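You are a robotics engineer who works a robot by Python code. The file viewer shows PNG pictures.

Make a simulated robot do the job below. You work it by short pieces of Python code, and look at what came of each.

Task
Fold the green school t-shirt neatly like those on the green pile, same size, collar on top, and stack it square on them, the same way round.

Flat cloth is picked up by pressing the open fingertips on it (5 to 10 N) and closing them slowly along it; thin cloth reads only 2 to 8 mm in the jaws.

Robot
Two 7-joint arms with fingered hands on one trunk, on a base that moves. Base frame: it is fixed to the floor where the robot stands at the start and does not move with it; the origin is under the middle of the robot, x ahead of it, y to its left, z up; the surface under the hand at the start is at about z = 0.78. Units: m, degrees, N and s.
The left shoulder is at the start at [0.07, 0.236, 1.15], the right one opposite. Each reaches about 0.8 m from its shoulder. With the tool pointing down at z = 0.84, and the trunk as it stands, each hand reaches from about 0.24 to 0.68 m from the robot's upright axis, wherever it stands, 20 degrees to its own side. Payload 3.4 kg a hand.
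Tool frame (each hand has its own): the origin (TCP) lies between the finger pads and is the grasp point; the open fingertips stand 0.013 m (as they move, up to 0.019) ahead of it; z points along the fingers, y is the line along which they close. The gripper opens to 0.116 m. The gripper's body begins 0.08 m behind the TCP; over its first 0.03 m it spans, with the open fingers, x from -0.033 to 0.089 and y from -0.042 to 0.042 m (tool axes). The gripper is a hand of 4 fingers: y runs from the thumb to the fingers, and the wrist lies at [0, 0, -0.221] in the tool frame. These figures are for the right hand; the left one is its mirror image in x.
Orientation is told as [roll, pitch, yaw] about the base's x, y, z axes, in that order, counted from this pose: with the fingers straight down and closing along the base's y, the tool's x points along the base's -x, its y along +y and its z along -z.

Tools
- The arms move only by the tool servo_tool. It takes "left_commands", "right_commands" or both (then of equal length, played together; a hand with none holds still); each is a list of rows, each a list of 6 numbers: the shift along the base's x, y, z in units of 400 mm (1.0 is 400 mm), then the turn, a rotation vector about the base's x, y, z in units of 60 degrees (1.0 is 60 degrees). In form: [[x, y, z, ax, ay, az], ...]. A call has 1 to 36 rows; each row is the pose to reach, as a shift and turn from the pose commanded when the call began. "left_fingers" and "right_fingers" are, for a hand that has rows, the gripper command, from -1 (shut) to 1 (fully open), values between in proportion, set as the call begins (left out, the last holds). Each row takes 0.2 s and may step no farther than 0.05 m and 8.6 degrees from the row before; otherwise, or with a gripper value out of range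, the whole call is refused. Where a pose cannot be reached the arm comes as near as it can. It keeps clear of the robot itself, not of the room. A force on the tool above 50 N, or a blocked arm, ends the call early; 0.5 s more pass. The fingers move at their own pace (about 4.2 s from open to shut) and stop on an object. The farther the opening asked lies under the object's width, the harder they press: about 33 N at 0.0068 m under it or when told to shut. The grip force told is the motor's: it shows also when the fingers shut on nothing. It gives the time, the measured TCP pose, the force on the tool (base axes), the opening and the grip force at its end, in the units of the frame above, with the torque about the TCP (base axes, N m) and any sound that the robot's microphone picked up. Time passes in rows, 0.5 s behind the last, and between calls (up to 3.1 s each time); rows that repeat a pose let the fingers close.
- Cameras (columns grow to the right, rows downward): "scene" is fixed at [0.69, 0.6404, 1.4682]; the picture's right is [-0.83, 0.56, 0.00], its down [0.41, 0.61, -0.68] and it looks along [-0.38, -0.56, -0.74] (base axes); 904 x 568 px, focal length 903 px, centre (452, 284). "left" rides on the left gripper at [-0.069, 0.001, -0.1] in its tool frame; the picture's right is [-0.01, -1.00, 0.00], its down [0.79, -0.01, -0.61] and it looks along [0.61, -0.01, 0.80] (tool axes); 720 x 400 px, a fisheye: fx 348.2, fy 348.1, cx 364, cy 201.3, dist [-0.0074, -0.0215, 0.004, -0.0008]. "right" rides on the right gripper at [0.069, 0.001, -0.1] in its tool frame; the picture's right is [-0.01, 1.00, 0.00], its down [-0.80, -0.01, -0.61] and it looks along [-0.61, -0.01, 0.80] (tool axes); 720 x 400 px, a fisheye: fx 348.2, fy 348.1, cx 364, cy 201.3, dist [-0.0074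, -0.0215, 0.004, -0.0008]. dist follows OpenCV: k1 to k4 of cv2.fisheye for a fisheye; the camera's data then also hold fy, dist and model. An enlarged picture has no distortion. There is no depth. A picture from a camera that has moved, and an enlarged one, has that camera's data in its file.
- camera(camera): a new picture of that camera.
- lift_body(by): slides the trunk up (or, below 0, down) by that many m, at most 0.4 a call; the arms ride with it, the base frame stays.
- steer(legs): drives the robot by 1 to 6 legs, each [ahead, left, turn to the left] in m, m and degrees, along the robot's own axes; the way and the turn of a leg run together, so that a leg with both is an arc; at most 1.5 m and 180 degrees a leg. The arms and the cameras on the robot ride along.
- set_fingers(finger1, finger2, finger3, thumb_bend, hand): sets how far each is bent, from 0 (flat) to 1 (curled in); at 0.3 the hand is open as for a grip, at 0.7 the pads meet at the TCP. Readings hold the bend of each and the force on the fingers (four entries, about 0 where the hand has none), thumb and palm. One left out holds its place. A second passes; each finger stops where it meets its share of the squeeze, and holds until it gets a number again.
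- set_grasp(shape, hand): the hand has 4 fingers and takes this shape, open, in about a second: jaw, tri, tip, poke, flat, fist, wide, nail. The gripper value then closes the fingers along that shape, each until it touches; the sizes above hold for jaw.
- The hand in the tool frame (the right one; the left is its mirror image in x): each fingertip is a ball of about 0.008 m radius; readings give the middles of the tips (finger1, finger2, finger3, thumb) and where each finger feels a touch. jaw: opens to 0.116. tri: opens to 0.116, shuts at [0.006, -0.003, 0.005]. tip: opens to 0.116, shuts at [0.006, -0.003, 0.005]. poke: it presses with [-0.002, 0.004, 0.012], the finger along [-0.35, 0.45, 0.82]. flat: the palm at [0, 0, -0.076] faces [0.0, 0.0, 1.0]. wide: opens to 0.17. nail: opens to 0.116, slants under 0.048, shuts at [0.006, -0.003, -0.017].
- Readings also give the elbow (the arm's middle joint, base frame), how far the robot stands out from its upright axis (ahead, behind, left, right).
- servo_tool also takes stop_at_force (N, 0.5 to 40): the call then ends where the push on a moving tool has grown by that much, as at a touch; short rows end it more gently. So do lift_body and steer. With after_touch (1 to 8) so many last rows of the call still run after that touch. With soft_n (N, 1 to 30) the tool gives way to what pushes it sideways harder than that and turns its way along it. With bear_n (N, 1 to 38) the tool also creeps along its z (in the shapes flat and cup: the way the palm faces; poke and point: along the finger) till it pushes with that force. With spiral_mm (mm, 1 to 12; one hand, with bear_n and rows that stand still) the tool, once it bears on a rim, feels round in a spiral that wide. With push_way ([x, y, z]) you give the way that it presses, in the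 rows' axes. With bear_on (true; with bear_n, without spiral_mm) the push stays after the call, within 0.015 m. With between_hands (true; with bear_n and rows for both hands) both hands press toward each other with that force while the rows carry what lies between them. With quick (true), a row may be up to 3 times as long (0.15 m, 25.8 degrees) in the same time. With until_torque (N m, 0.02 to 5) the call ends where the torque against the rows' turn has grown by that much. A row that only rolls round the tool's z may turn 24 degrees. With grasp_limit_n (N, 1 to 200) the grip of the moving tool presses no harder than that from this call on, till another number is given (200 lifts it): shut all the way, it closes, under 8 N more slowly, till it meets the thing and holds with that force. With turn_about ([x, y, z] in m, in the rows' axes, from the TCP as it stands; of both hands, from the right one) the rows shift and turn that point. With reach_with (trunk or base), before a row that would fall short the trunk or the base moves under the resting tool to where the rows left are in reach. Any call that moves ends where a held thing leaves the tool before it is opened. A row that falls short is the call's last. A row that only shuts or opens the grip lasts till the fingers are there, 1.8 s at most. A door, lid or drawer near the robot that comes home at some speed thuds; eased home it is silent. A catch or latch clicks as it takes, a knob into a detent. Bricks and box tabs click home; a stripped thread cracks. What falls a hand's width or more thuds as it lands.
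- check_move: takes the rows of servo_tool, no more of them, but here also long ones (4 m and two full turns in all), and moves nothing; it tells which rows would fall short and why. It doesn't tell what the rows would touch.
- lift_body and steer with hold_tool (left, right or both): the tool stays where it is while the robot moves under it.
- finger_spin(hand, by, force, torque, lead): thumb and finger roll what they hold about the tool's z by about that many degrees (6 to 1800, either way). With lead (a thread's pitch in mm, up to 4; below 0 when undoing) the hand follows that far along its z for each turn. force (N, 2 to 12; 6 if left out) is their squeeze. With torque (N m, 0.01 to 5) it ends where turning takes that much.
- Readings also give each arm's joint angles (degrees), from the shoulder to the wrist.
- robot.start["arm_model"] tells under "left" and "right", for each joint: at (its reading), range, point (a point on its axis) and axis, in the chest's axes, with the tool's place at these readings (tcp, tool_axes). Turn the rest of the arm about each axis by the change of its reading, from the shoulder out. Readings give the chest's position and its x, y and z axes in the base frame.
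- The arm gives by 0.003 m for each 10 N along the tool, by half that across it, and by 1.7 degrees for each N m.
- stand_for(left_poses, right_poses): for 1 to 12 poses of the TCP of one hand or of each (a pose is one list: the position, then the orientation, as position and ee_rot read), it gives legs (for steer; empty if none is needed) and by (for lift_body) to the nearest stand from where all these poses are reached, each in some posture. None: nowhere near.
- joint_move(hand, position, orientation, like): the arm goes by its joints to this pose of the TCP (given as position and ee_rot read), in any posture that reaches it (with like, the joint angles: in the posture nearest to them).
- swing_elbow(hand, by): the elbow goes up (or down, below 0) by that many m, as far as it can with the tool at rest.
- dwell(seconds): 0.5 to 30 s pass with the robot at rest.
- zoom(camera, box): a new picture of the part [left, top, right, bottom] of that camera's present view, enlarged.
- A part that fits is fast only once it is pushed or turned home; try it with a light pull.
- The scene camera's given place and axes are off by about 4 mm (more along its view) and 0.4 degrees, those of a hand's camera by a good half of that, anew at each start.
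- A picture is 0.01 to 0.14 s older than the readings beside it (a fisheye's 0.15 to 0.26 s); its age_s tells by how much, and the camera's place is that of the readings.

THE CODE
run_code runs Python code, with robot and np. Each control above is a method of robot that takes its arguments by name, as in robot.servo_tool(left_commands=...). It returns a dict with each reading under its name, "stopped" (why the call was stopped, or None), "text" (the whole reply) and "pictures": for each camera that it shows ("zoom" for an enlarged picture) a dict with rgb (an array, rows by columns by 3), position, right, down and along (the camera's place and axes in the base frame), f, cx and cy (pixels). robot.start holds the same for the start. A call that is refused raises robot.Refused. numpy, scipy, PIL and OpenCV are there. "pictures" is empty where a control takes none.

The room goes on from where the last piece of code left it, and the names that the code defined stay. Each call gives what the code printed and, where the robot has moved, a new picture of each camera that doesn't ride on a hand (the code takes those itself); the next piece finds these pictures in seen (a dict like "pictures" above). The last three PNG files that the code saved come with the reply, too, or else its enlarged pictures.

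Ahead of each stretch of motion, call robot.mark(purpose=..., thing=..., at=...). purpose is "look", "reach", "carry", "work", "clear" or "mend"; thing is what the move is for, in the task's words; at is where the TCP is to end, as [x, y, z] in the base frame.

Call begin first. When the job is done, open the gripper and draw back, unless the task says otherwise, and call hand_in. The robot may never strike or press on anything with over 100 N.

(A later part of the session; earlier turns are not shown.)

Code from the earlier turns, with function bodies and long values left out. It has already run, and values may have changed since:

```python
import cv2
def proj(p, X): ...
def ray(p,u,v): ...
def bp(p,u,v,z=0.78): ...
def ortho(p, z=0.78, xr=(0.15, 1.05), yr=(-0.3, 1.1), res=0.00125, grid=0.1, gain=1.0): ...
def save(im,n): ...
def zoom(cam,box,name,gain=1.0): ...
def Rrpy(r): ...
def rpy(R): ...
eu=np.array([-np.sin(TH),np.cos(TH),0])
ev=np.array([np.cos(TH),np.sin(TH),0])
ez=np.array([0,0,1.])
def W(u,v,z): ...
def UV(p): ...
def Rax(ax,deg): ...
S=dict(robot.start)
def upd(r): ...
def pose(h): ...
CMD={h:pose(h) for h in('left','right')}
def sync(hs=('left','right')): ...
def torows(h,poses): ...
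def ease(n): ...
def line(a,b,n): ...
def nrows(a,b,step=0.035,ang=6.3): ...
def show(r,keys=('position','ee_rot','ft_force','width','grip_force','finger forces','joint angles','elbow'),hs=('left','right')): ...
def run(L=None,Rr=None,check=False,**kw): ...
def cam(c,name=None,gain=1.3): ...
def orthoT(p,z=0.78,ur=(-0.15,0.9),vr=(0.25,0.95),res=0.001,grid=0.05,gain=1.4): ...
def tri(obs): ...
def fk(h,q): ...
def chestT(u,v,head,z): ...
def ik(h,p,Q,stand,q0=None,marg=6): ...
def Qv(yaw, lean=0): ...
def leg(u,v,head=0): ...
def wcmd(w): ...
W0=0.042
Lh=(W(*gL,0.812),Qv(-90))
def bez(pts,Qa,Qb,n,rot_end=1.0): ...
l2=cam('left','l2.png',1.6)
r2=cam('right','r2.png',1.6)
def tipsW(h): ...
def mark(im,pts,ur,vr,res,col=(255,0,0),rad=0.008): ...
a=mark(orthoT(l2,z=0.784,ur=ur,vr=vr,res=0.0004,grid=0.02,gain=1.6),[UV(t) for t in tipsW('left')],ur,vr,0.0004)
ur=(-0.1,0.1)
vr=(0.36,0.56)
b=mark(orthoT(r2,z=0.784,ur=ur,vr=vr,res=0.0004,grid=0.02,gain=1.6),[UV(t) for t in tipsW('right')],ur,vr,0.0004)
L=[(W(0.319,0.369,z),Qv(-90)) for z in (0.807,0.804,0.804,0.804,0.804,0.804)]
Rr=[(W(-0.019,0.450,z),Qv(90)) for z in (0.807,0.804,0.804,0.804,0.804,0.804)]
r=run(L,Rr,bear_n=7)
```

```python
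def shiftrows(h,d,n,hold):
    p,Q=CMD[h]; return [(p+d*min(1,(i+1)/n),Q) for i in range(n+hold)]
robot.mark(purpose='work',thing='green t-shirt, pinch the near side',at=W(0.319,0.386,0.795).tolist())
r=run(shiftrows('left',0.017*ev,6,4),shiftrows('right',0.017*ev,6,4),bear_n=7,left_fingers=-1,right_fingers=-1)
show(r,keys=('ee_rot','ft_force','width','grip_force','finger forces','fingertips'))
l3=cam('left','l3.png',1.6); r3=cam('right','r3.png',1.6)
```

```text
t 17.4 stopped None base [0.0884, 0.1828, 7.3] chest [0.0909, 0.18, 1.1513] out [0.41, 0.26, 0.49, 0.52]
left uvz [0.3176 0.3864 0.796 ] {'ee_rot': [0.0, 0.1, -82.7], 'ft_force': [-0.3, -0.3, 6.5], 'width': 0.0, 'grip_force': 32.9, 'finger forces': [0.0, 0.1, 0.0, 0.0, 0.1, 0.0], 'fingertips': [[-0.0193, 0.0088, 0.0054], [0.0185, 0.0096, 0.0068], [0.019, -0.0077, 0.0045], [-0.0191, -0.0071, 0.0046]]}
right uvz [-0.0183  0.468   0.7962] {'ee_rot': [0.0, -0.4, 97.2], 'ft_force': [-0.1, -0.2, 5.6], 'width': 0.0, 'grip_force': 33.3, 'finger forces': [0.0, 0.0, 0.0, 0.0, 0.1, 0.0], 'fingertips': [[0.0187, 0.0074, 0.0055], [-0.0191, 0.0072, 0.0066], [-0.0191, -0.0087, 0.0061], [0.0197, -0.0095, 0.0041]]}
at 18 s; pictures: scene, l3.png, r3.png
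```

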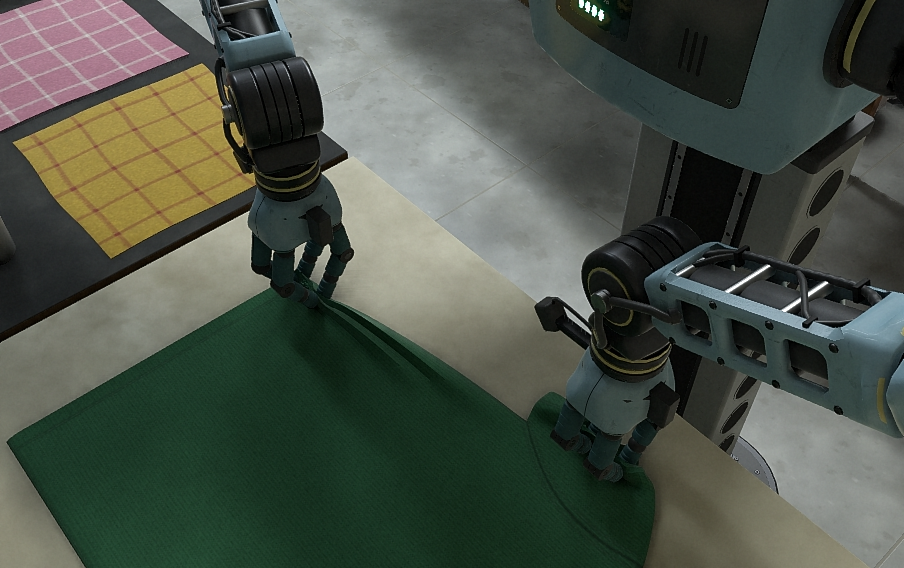

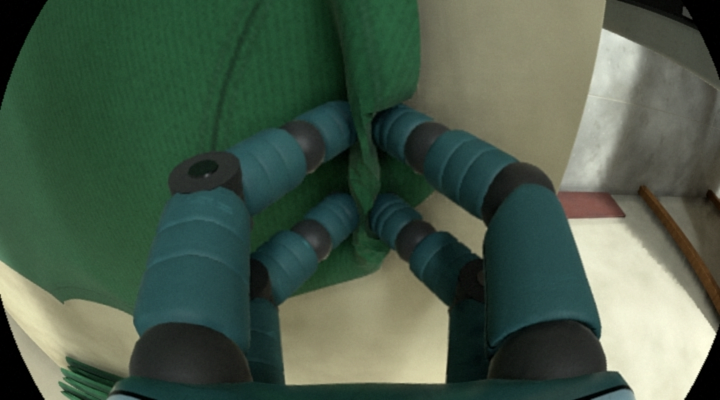

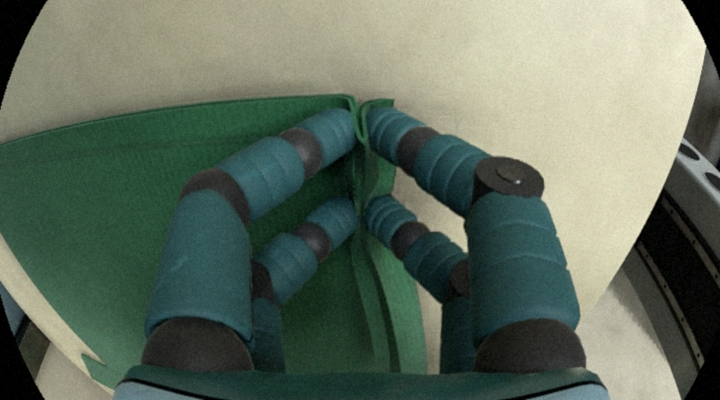

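```python
zb=zoom('right',[300,70,430,200],'zb.png',2.2)
zc=zoom('left',[270,70,480,300],'zc.png',2.0)
save(orthoT(seen['scene'],z=0.784,ur=(-0.1,0.5),vr=(0.28,0.85),res=0.0007,gain=1.8),'a.png')
```

```text
at 18 s; pictures: zb.png, zc.png, a.png
```

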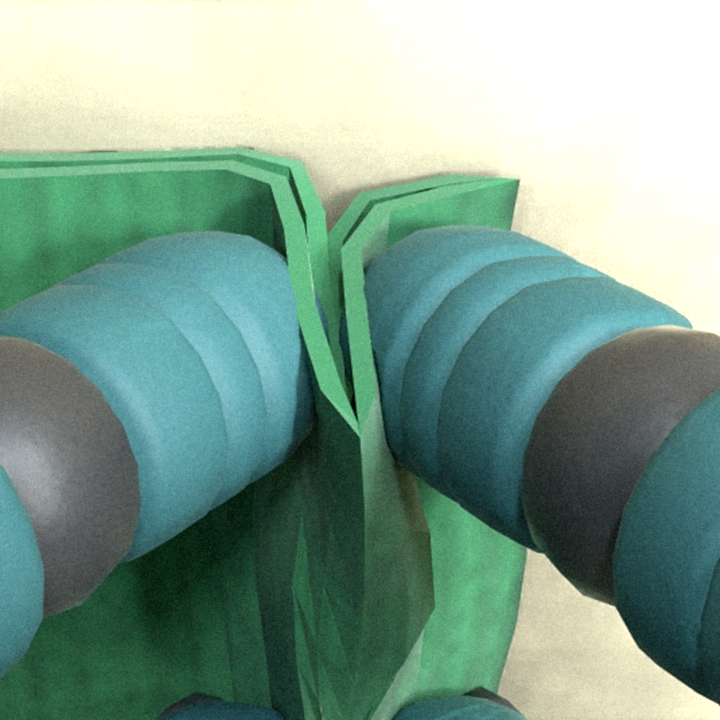

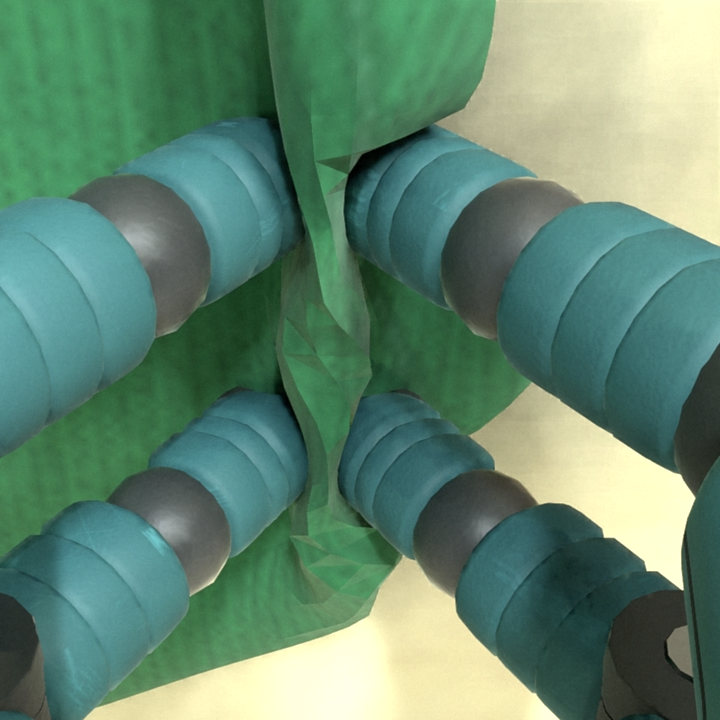

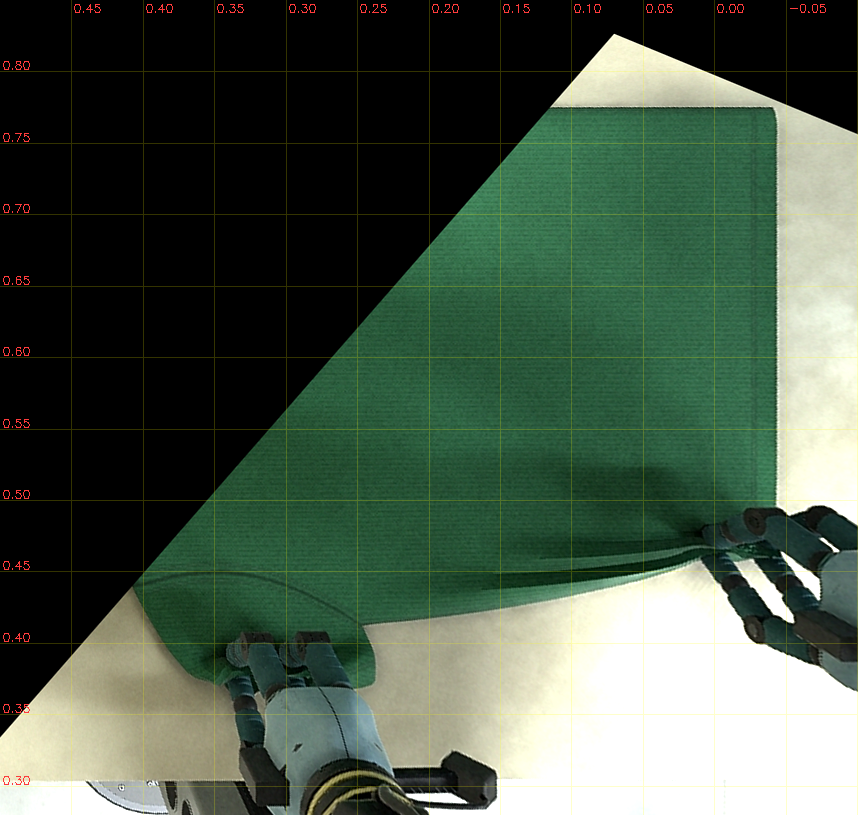

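```python
def arc(h,u1,v1,z1,H,yaw,lean1,n,lean0=0):
    a=UV(CMD[h][0]); out=[]
    for s in ease(n):
        t=np.pi*s; k=(1-np.cos(t))/2
        out.append((W(a[0]+(u1-a[0])*k,a[1]+(v1-a[1])*k,a[2]+(z1-a[2])*s+H*np.sin(t)),Qv(yaw,lean0+(lean1-lean0)*s)))
    return out
L=arc('left',0.319,0.610,0.811,0.082,-90,24,16); Rr=arc('right',-0.019,0.529,0.810,0.020,90,30,16)
c=run(L,Rr,check=True)
if 'every row is in reach' in c['text']:
    robot.mark(purpose='work',thing='green t-shirt, fold the near side in',at=L[-1][0].tolist())
    r=run(L,Rr); show(r,keys=('ee_rot','ft_force','width','joint angles'))
    l4=cam('left','l4.png',1.6); r4=cam('right','r4.png',1.6)
```

```text
every row is in reach
left fingertips at the last pose, as now bent (base frame): [[0.572, 0.375, 0.802], [0.567, 0.413, 0.801], [0.553, 0.411, 0.808], [0.558, 0.373, 0.808]]
right fingertips at the last pose, as now bent (base frame): [[0.52, 0.027, 0.806], [0.515, 0.064, 0.806], [0.529, 0.066, 0.798], [0.534, 0.029, 0.799]]
t 22.0 stopped None base [0.0884, 0.1828, 7.3] chest [0.0933, 0.1802, 1.1499] out [0.65, 0.26, 0.37, 0.44]
left uvz [0.3192 0.6095 0.8093] {'ee_rot': [-23.8, 0.1, -82.8], 'ft_force': [1.2, -1.9, 0.4], 'width': 0.0, 'joint angles': [85.9, 17.5, -112.4, 54.5, 114.4, -88.2, 32.8]}
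right uvz [-0.019   0.5288  0.8078] {'ee_rot': [29.9, 0.3, 97.6], 'ft_force': [0.1, 2.1, 1.3], 'width': 0.0, 'joint angles': [78.6, 35.8, -99.9, 79.8, 104.0, -93.8, -136.8]}
at 22 s; pictures: scene, l4.png, r4.png
```

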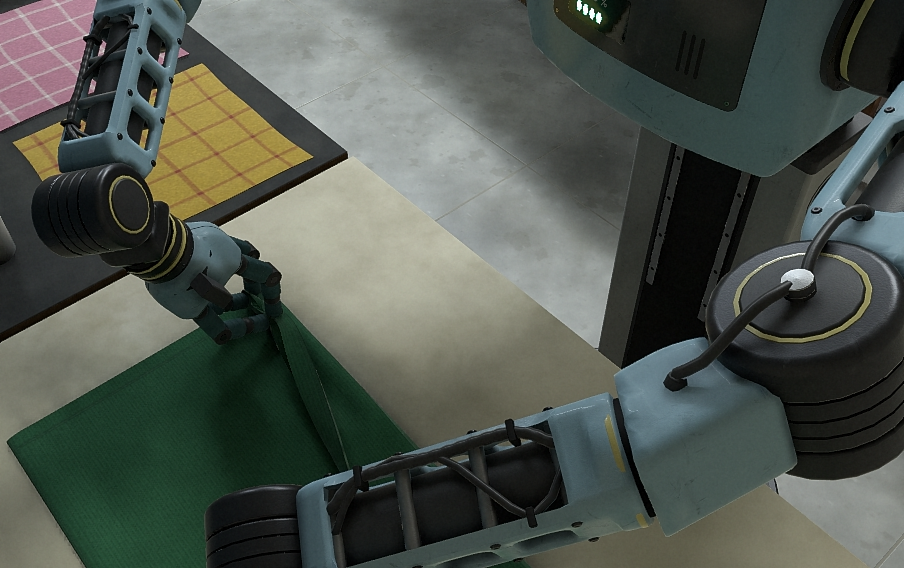

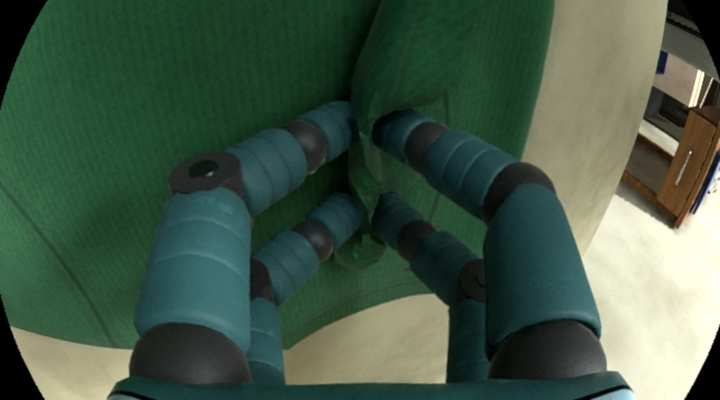

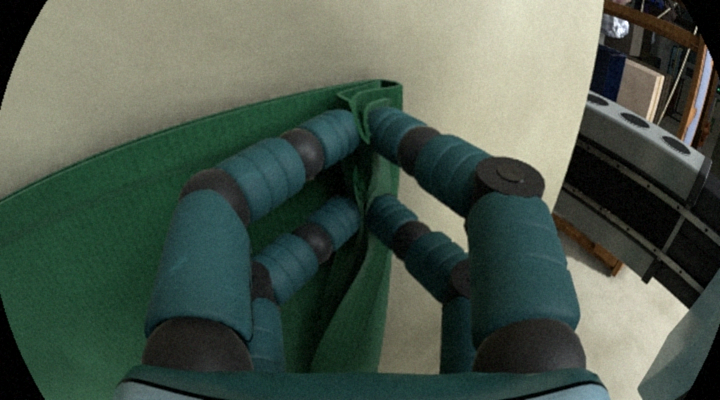

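```python
zb=zoom('right',[290,50,450,210],'zb.png',2.2)
ur=(-0.1,0.5);vr=(0.42,0.72)
a=orthoT(seen['scene'],z=0.785,ur=ur,vr=vr,res=0.0006,gain=1.9,grid=0.025)
zl=zoom('left',[250,0,650,350],'zc.png',2.0)
b=orthoT(zl,z=0.785,ur=ur,vr=vr,res=0.0006,gain=1.9,grid=0.025)
save(np.vstack([a,b]),'a.png')
```

```text
at 22 s; pictures: zb.png, zc.png, a.png
```

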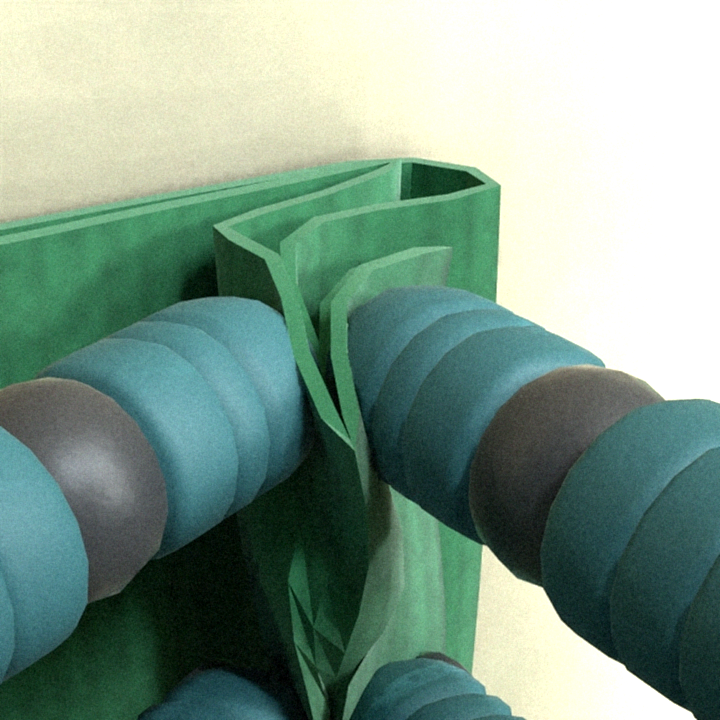

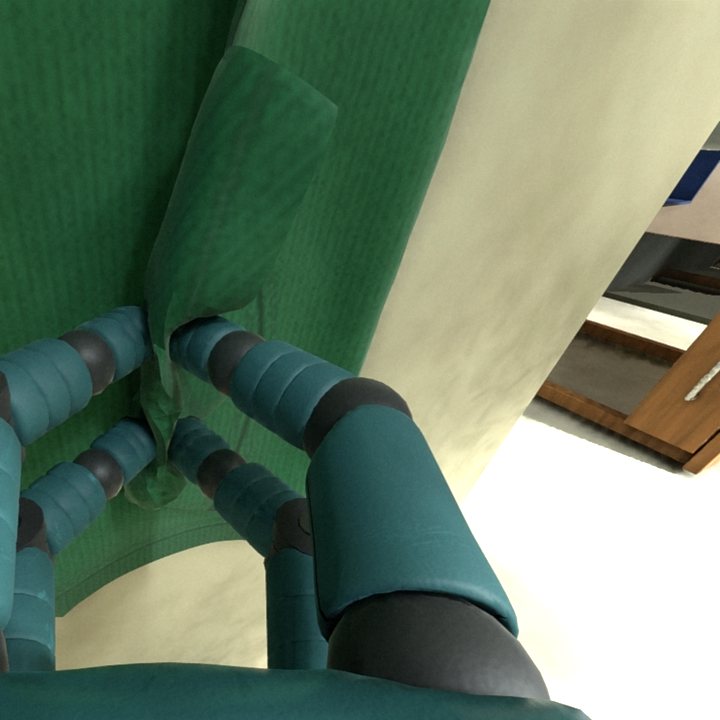

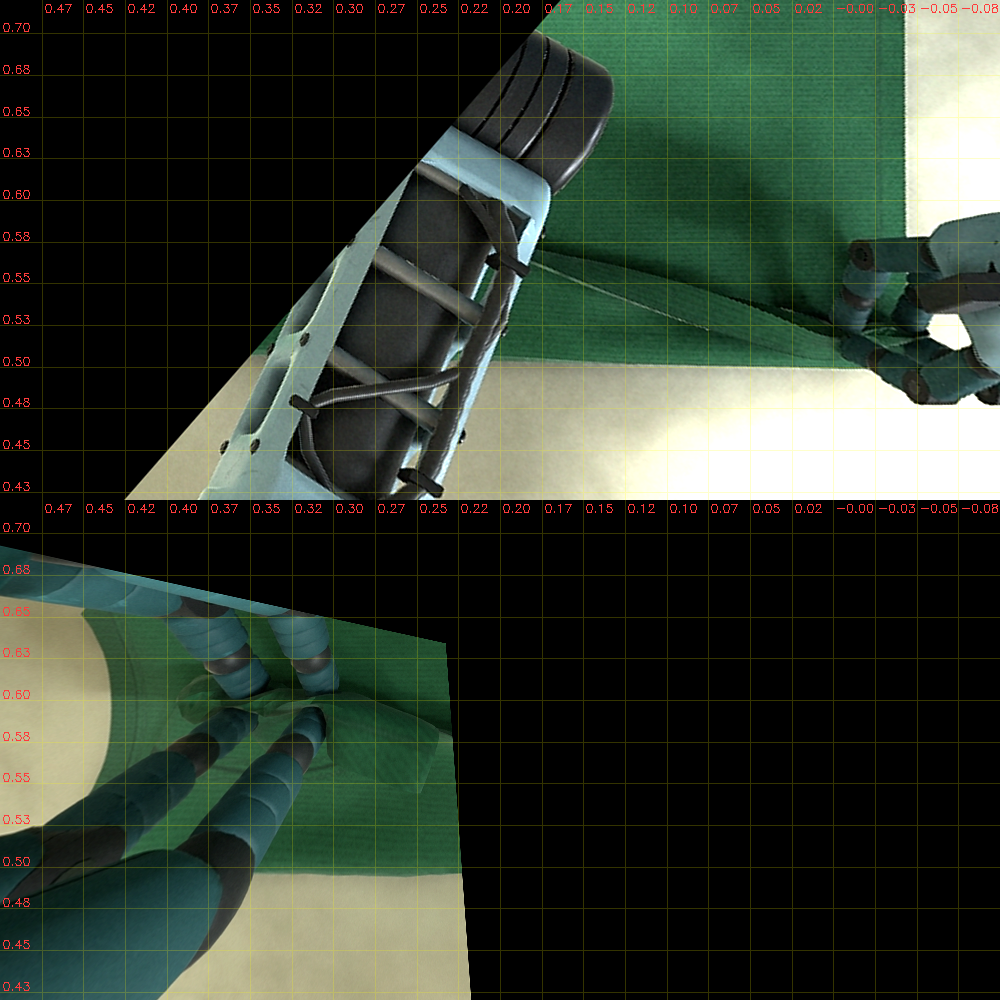

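```python
robot.mark(purpose='clear',thing='green t-shirt, near side',at=(CMD['left'][0]+0.010*ez+0.012*ev).tolist())
r=run(shiftrows('left',0.010*ez+0.012*ev,7,0),shiftrows('right',0.012*ez+0.012*ev,7,0),left_fingers=wcmd(W0),right_fingers=wcmd(W0))
show(r,keys=('ee_rot','ft_force','width'))
l5=cam('left','l5.png',1.8); r5=cam('right','r5.png',1.8)
zb=zoom('right',[270,30,490,250],'zb.png',2.2)
```

```text
t 24.0 stopped None base [0.0884, 0.1828, 7.3] chest [0.0934, 0.1802, 1.1499] out [0.66, 0.26, 0.36, 0.44]
left uvz [0.3197 0.6216 0.8197] {'ee_rot': [-23.8, 0.1, -82.8], 'ft_force': [1.1, -1.2, -0.6], 'width': 0.0437}
right uvz [-0.0194  0.5407  0.8198] {'ee_rot': [29.9, 0.3, 97.6], 'ft_force': [0.2, 1.4, 0.4], 'width': 0.0416}
at 24 s; pictures: scene, l5.png, r5.png, zb.png
```

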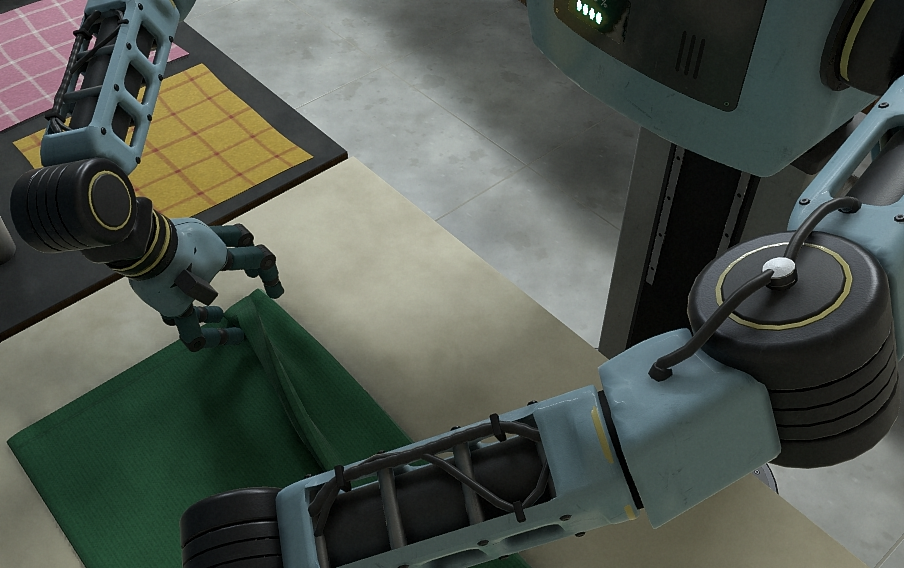

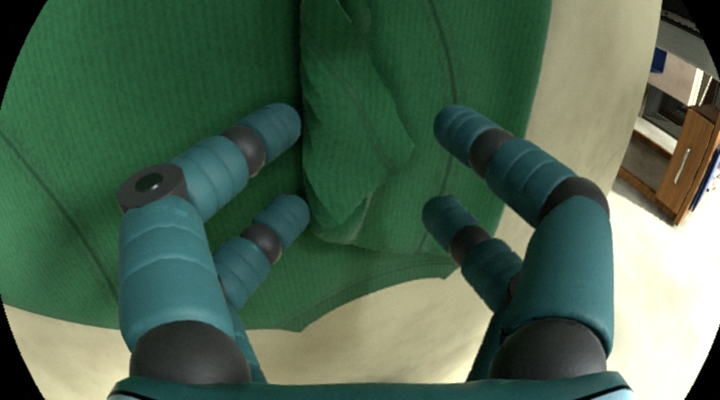

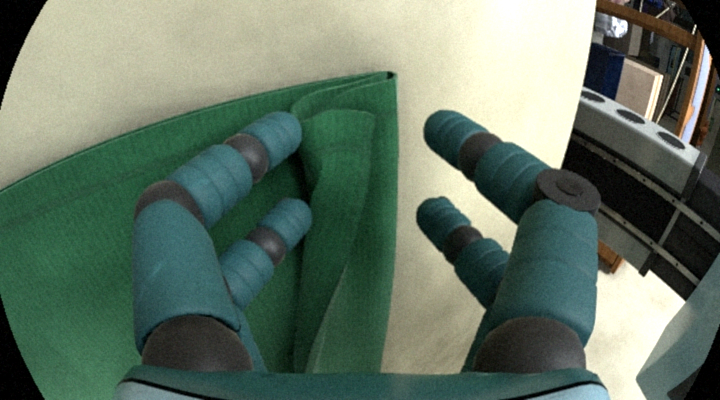

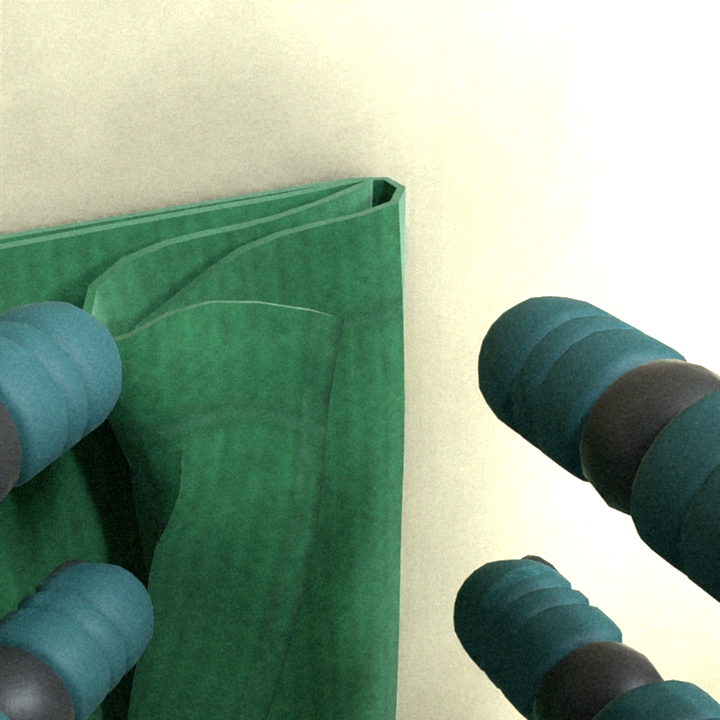

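```python
za=zoom('scene',[200,265,350,360],'za.png',2.2)
zl=zoom('left',[270,0,530,260],'zc.png',2.2)
for h in('left','right'): print(h,[UV(t).round(3) for t in tipsW(h)])
ur=(-0.08,0.45);vr=(0.46,0.68)
save(np.vstack([orthoT(q,z=0.79,ur=ur,vr=vr,res=0.0006,gain=2.0,grid=0.02) for q in (seen['scene'],r5,l5)]),'a.png')
```

```text
left [array([0.302, 0.646, 0.804]), array([0.338, 0.647, 0.804]), array([0.339, 0.593, 0.828]), array([0.301, 0.593, 0.828])]
right [array([-0.039,  0.514,  0.83 ]), array([-0.   ,  0.513,  0.831]), array([0.   , 0.564, 0.801]), array([-0.037,  0.563,  0.801])]
at 24 s; pictures: za.png, zc.png, a.png
```

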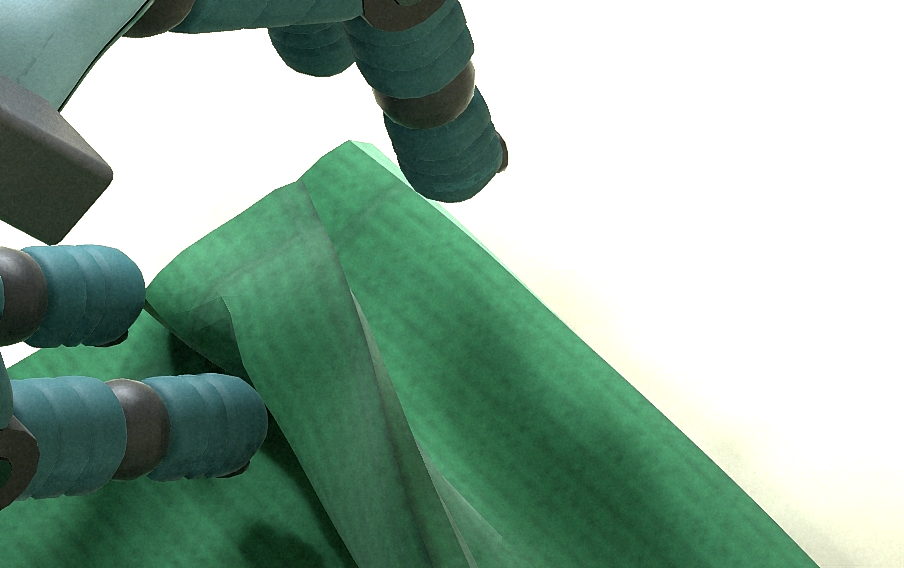

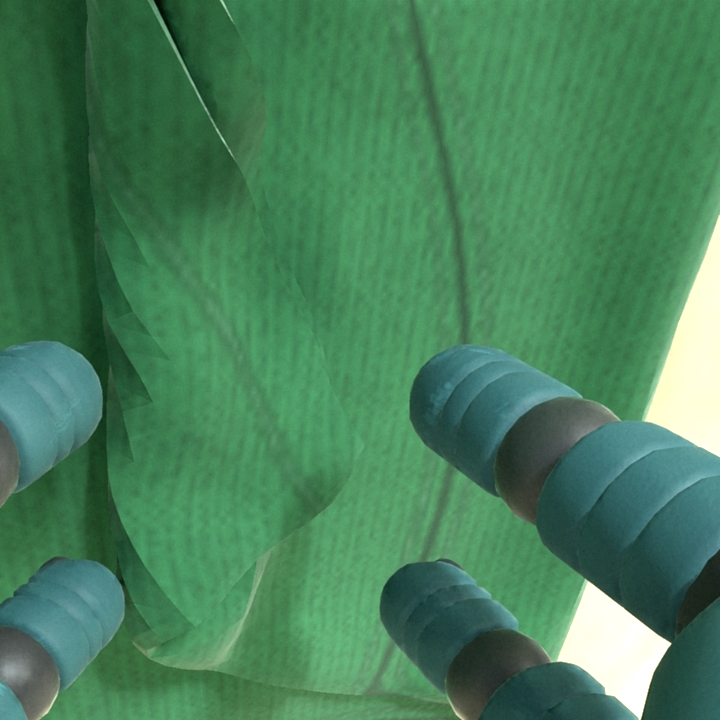

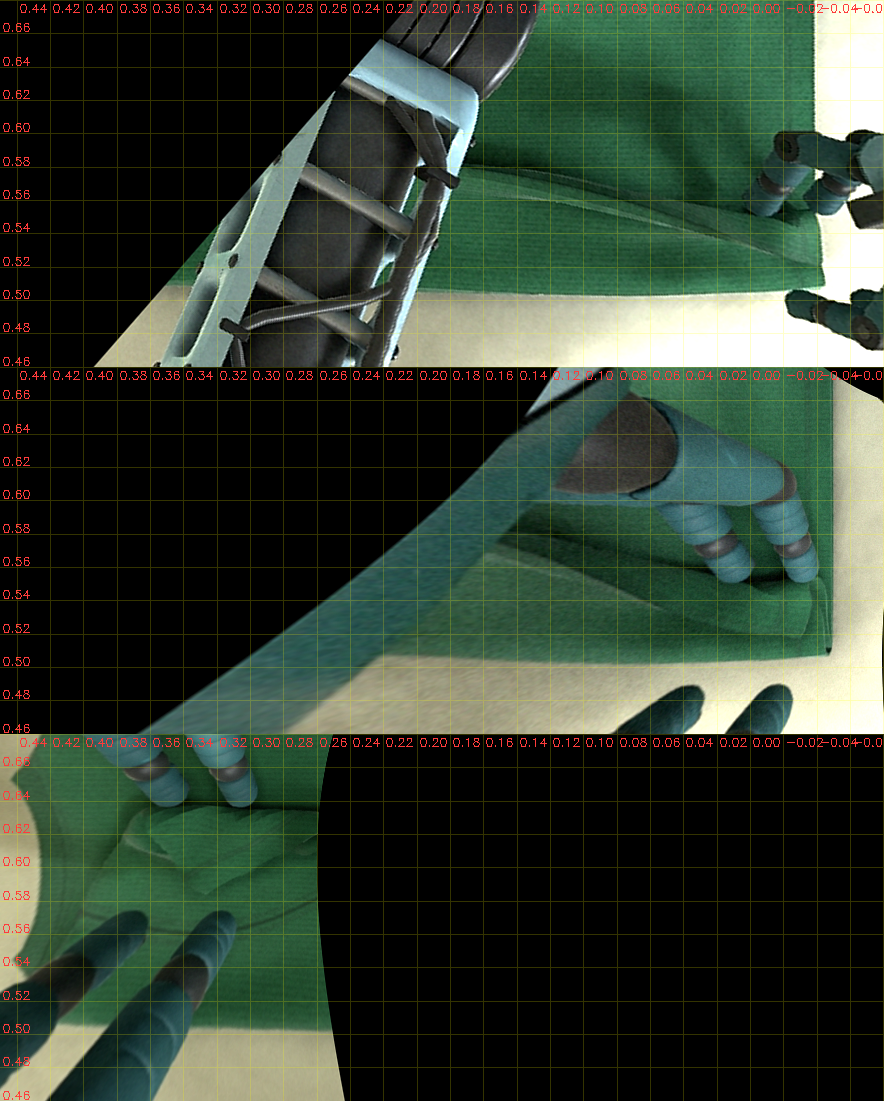

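```python
for nme,a,b in [('free corner',(340,318),(301,181)),('fold top',(395,205),(351,141)),('loop',(92,290),(146,290))]:
    X,e=tri([(zb,a),(za,b)]); print(nme,UV(X).round(4),np.round(e,4))
for z in (0.783,0.787,0.79,0.795,0.8):
    print(z,[UV(bp(zb,*uv,z=z)).round(4)[:2] for uv in [(0,240),(372,180),(395,205),(300,231),(200,272),(340,318),(220,302),(92,290)]])
```

```text
free corner [-0.0339  0.5228  0.7989] [0.0005 0.0005]
fold top [-0.0442  0.5082  0.7897] [0.0004 0.0004]
loop [-0.0399  0.552   0.7873] [0.0003 0.0003]
0.783 [array([-0.0467,  0.5617]), array([-0.046 ,  0.5072]), array([-0.0418,  0.503 ]), array([-0.0407,  0.5193]), array([-0.0377,  0.5353]), array([-0.026 ,  0.5123]), array([-0.0328,  0.5325]), array([-0.0382,  0.551 ])]
0.787 [array([-0.048 ,  0.5626]), array([-0.0473,  0.5099]), array([-0.0432,  0.5058]), array([-0.0422,  0.5216]), array([-0.0393,  0.5371]), array([-0.028 ,  0.5148]), array([-0.0345,  0.5344]), array([-0.0398,  0.5523])]
0.79 [array([-0.049 ,  0.5633]), array([-0.0483,  0.5119]), array([-0.0443,  0.5079]), array([-0.0433,  0.5233]), array([-0.0405,  0.5384]), array([-0.0295,  0.5167]), array([-0.0359,  0.5358]), array([-0.041 ,  0.5532])]
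0.795 [array([-0.0506,  0.5644]), array([-0.05  ,  0.5152]), array([-0.0462,  0.5114]), array([-0.0452,  0.5261]), array([-0.0425,  0.5406]), array([-0.032 ,  0.5198]), array([-0.0381,  0.5381]), array([-0.043 ,  0.5548])]
0.8 [array([-0.0523,  0.5656]), array([-0.0517,  0.5186]), array([-0.048 ,  0.5149]), array([-0.0471,  0.529 ]), array([-0.0445,  0.5428]), array([-0.0345,  0.5229]), array([-0.0403,  0.5404]), array([-0.045 ,  0.5564])]
at 24 s; pictures: none, as the robot has not moved
```

```python
def tcp_from_tip(u,v,z,yaw,lean,side,w=W0):
    # side=-1: the tips on the -v side, +1: on the +v side
    off=Rax(eu,lean)@(side*(w/2+0.008)*ev-0.005*ez)
    return (W(u,v,z)-off,Qv(yaw,lean))
def sweep(h,yaw,lean0,lean1,side,u0,v0,u1,v1,z,n1=7,n2=9,up=0.012):
    p,Q=CMD[h]; t0=UV(p+Rax(eu,lean0)@(side*(W0/2+0.008)*ev-0.005*ez)); out=[]
    for i in range(1,n1+1):
        s=i/n1; out.append(tcp_from_tip(t0[0]+(u0-t0[0])*s,t0[1]+(v0-t0[1])*min(1,1.5*s),t0[2]+(z-t0[2])*s,yaw,lean0+(lean1-lean0)*s,side))
    for i in range(1,n2+1):
        s=i/n2; out.append(tcp_from_tip(u0+(u1-u0)*s,v0+(v1-v0)*s,z+up*max(0,(s-0.78)/0.22),yaw,lean1,side))
    return out
L=sweep('left',-90,24,-14,-1,0.317,0.572,0.317,0.705,0.8012); Rr=sweep('right',90,30,-14,-1,-0.012,0.508,-0.012,0.625,0.8015)
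c=run(L,Rr,check=True)
if 'every row is in reach' in c['text']:
    robot.mark(purpose='work',thing='green t-shirt, smooth the near flap',at=L[-1][0].tolist())
    r=run(L,Rr); show(r,keys=('ee_rot','ft_force','width','joint angles'))
    l6=cam('left','l6.png',1.8); r6=cam('right','r6.png',1.8)
```

```text
every row is in reach
left fingertips at the last pose, as now bent (base frame): [[0.716, 0.391, 0.827], [0.712, 0.429, 0.827], [0.656, 0.422, 0.813], [0.661, 0.384, 0.813]]
right fingertips at the last pose, as now bent (base frame): [[0.624, 0.047, 0.812], [0.618, 0.084, 0.812], [0.674, 0.092, 0.826], [0.679, 0.055, 0.825]]
t 27.7 stopped None base [0.0884, 0.1828, 7.3] chest [0.0936, 0.1803, 1.1493] out [0.67, 0.26, 0.39, 0.47]
left uvz [0.3177 0.731  0.8239] {'ee_rot': [13.8, -0.1, -82.8], 'ft_force': [-1.3, 0.2, -0.3], 'width': 0.0437, 'joint angles': [92.6, 22.4, -116.0, 67.1, 91.8, -57.9, 46.4]}
right uvz [-0.0124  0.6516  0.8233] {'ee_rot': [-13.8, 0.3, 97.1], 'ft_force': [-0.3, -0.5, 0.2], 'width': 0.0418, 'joint angles': [85.4, 42.4, -103.1, 95.6, 72.2, -66.8, -121.2]}
at 28 s; pictures: scene, l6.png, r6.png
```

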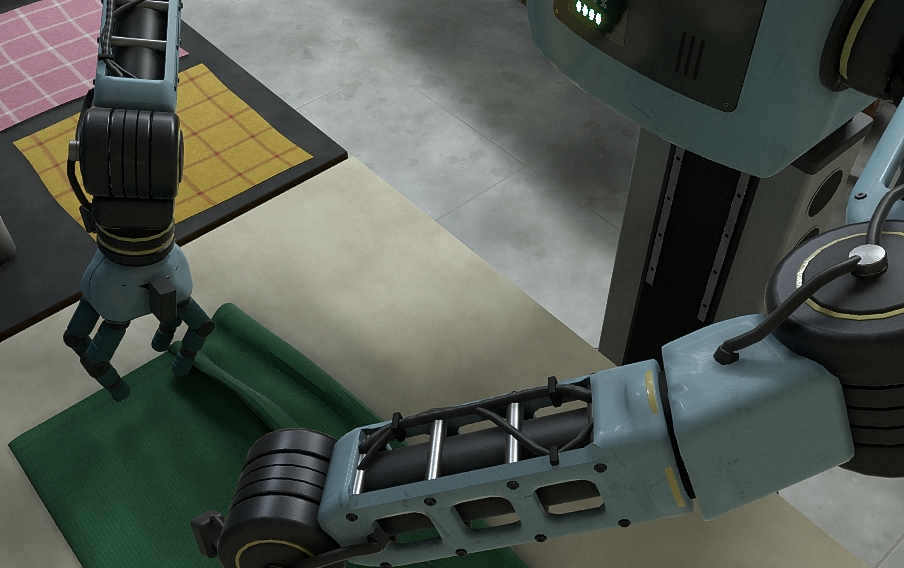

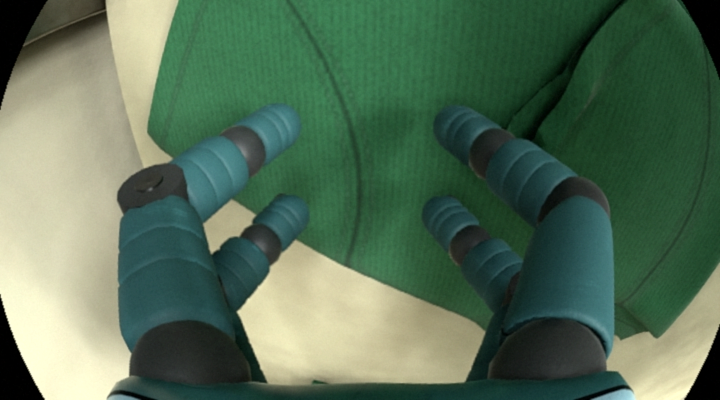

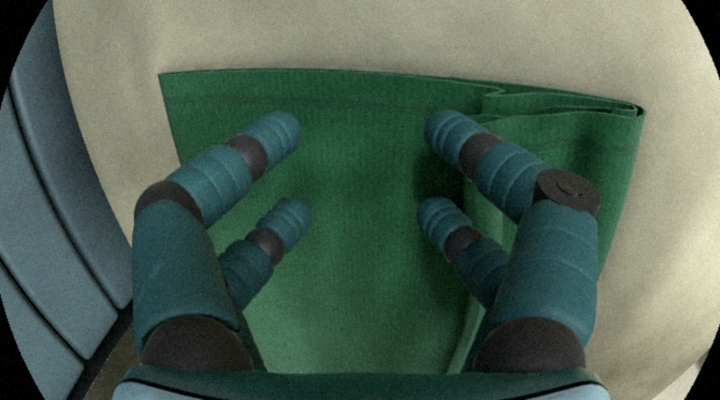

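```python
zb=zoom('right',[420,20,670,270],'zb.png',2.2)
zl=zoom('left',[440,0,720,340],'zc.png',2.0)
ur=(-0.08,0.48);vr=(0.46,0.72)
save(np.vstack([orthoT(q,z=0.788,ur=ur,vr=vr,res=0.0006,gain=2.0,grid=0.02) for q in (seen['scene'],zl)]),'a.png')
```

```text
at 28 s; pictures: zb.png, zc.png, a.png
```

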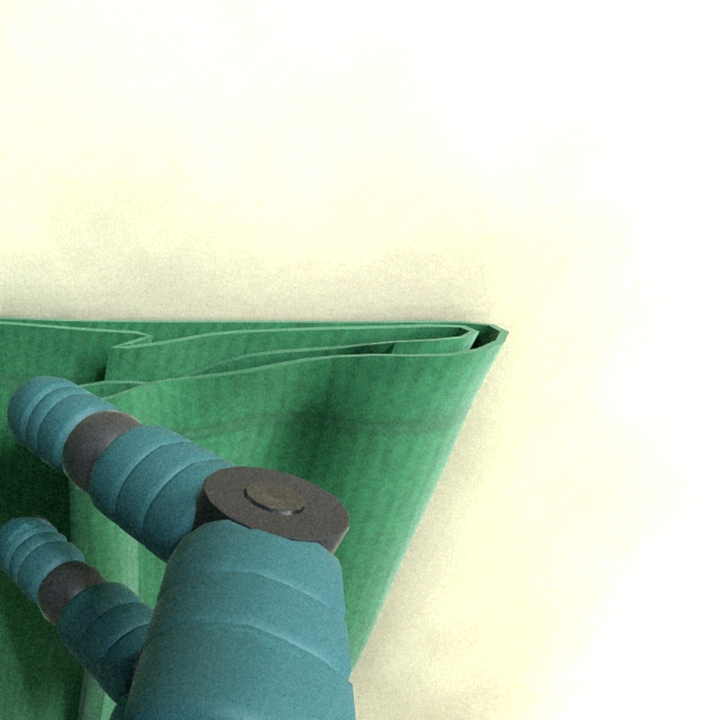

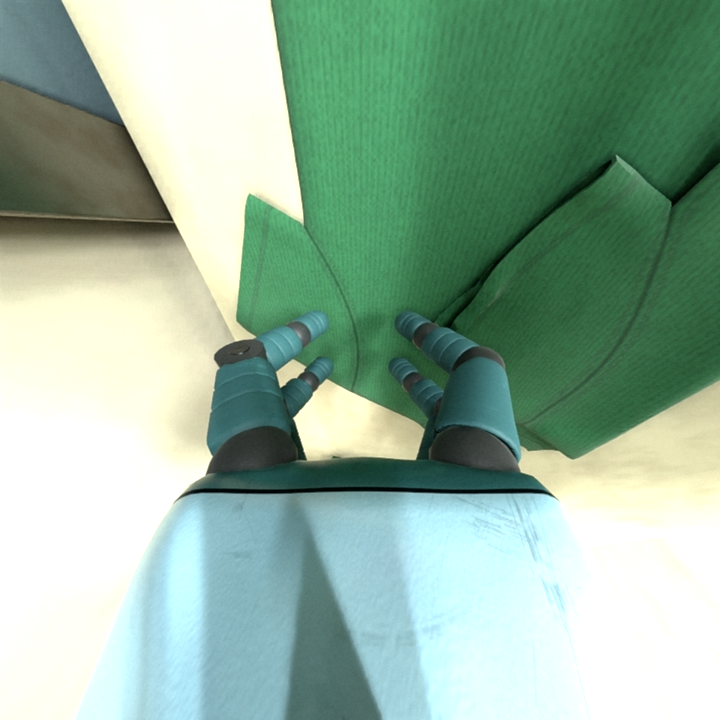

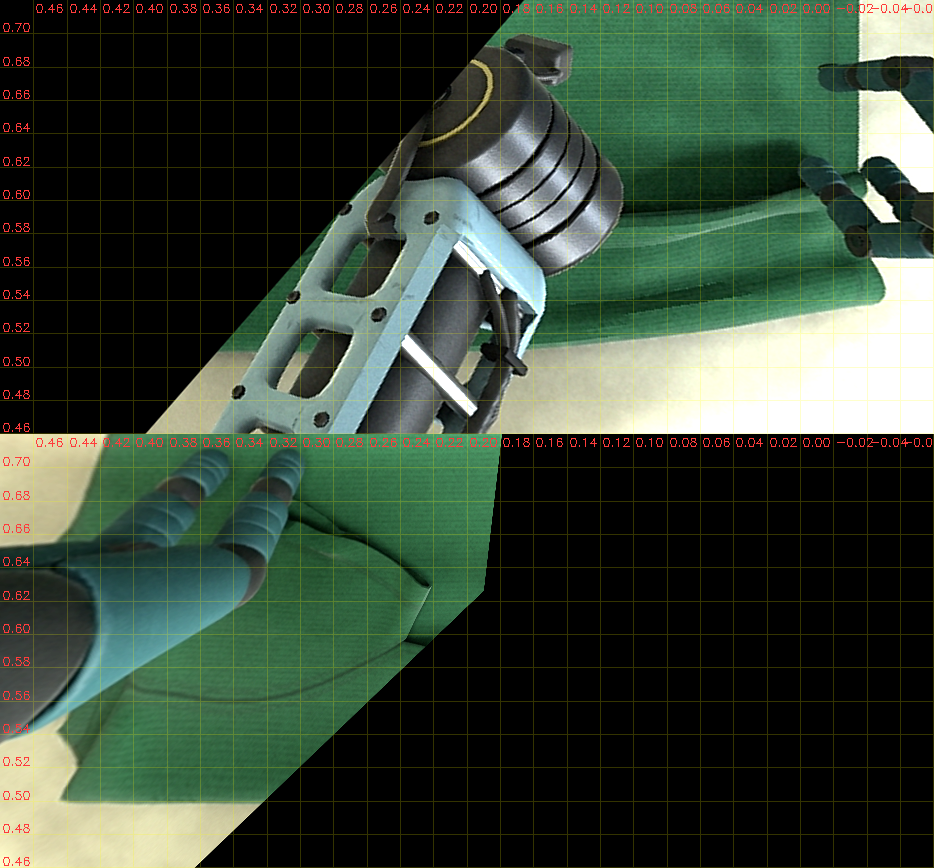

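```python
zb=zoom('right',[450,50,560,160],'zb.png',2.2)
zb2=zoom('right',[550,55,660,165],'zb2.png',2.2)
za=zoom('scene',[140,280,400,445],'za.png',2.2)
```

```text
at 28 s; pictures: zb.png, zb2.png, za.png
```

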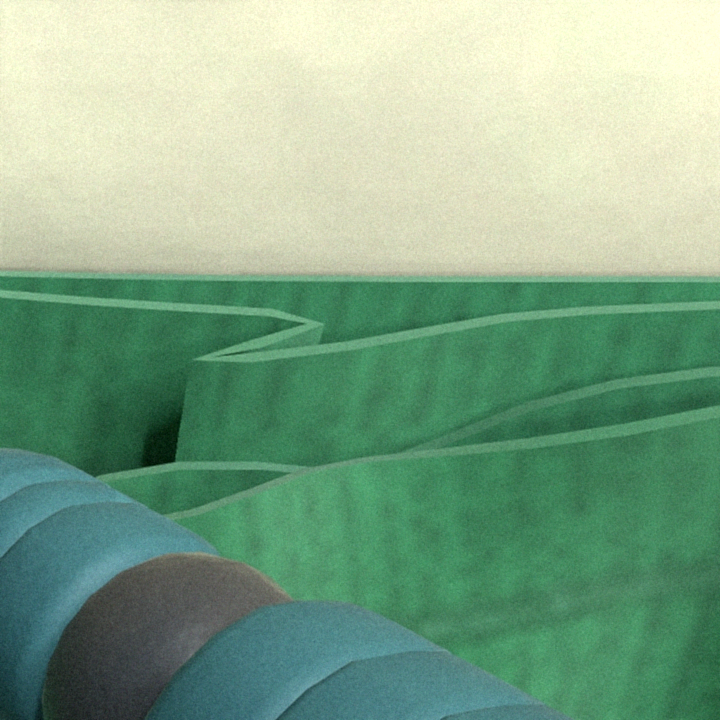

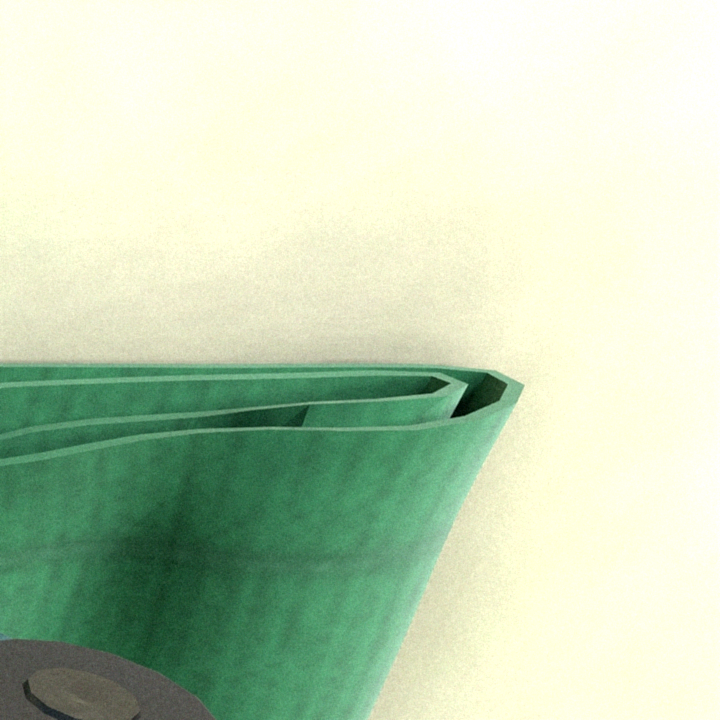

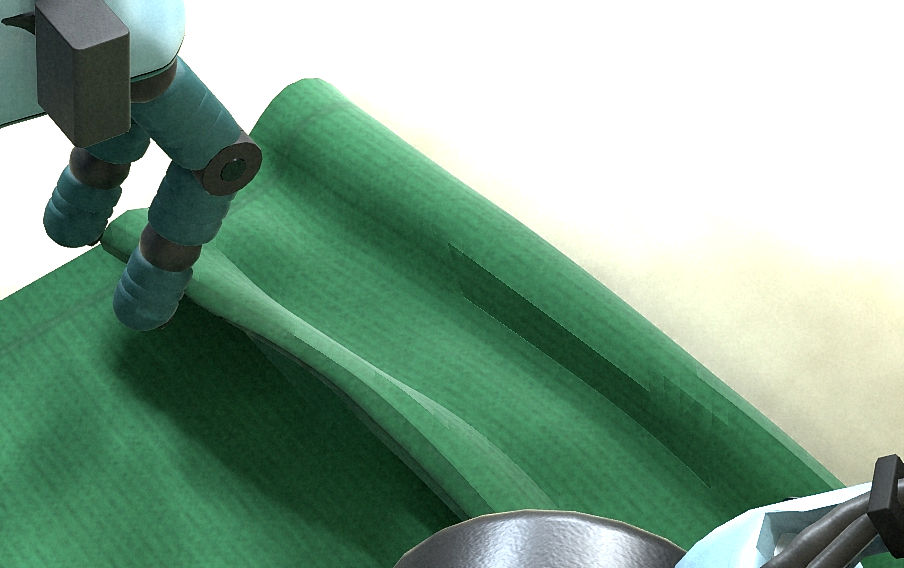

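```python
Rh=(W(-0.015,0.605,0.838),Qv(90,0))
robot.mark(purpose='mend',thing='green t-shirt, near flap at the hem',at=Rh[0].tolist())
r=run(None,bez([CMD['right'][0],W(-0.014,0.64,0.845),Rh[0]],CMD['right'][1],Rh[1],4)); show(r,keys=('ee_rot','ft_force','width'),hs=('right',))
r7=cam('right','r7.png',1.8)
zb=zoom('right',[300,10,520,230],'zb.png',2.2)
za=zoom('scene',[140,280,400,445],'za.png',2.2)
```

```text
t 29.1 stopped None base [0.0884, 0.1828, 7.3] chest [0.0933, 0.1802, 1.1493] out [0.67, 0.26, 0.39, 0.47]
right uvz [-0.0151  0.6045  0.8359] {'ee_rot': [0.0, 0.3, 97.1], 'ft_force': [0.7, 0.1, 0.2], 'width': 0.0418}
at 29 s; pictures: scene, r7.png, zb.png, za.png
```

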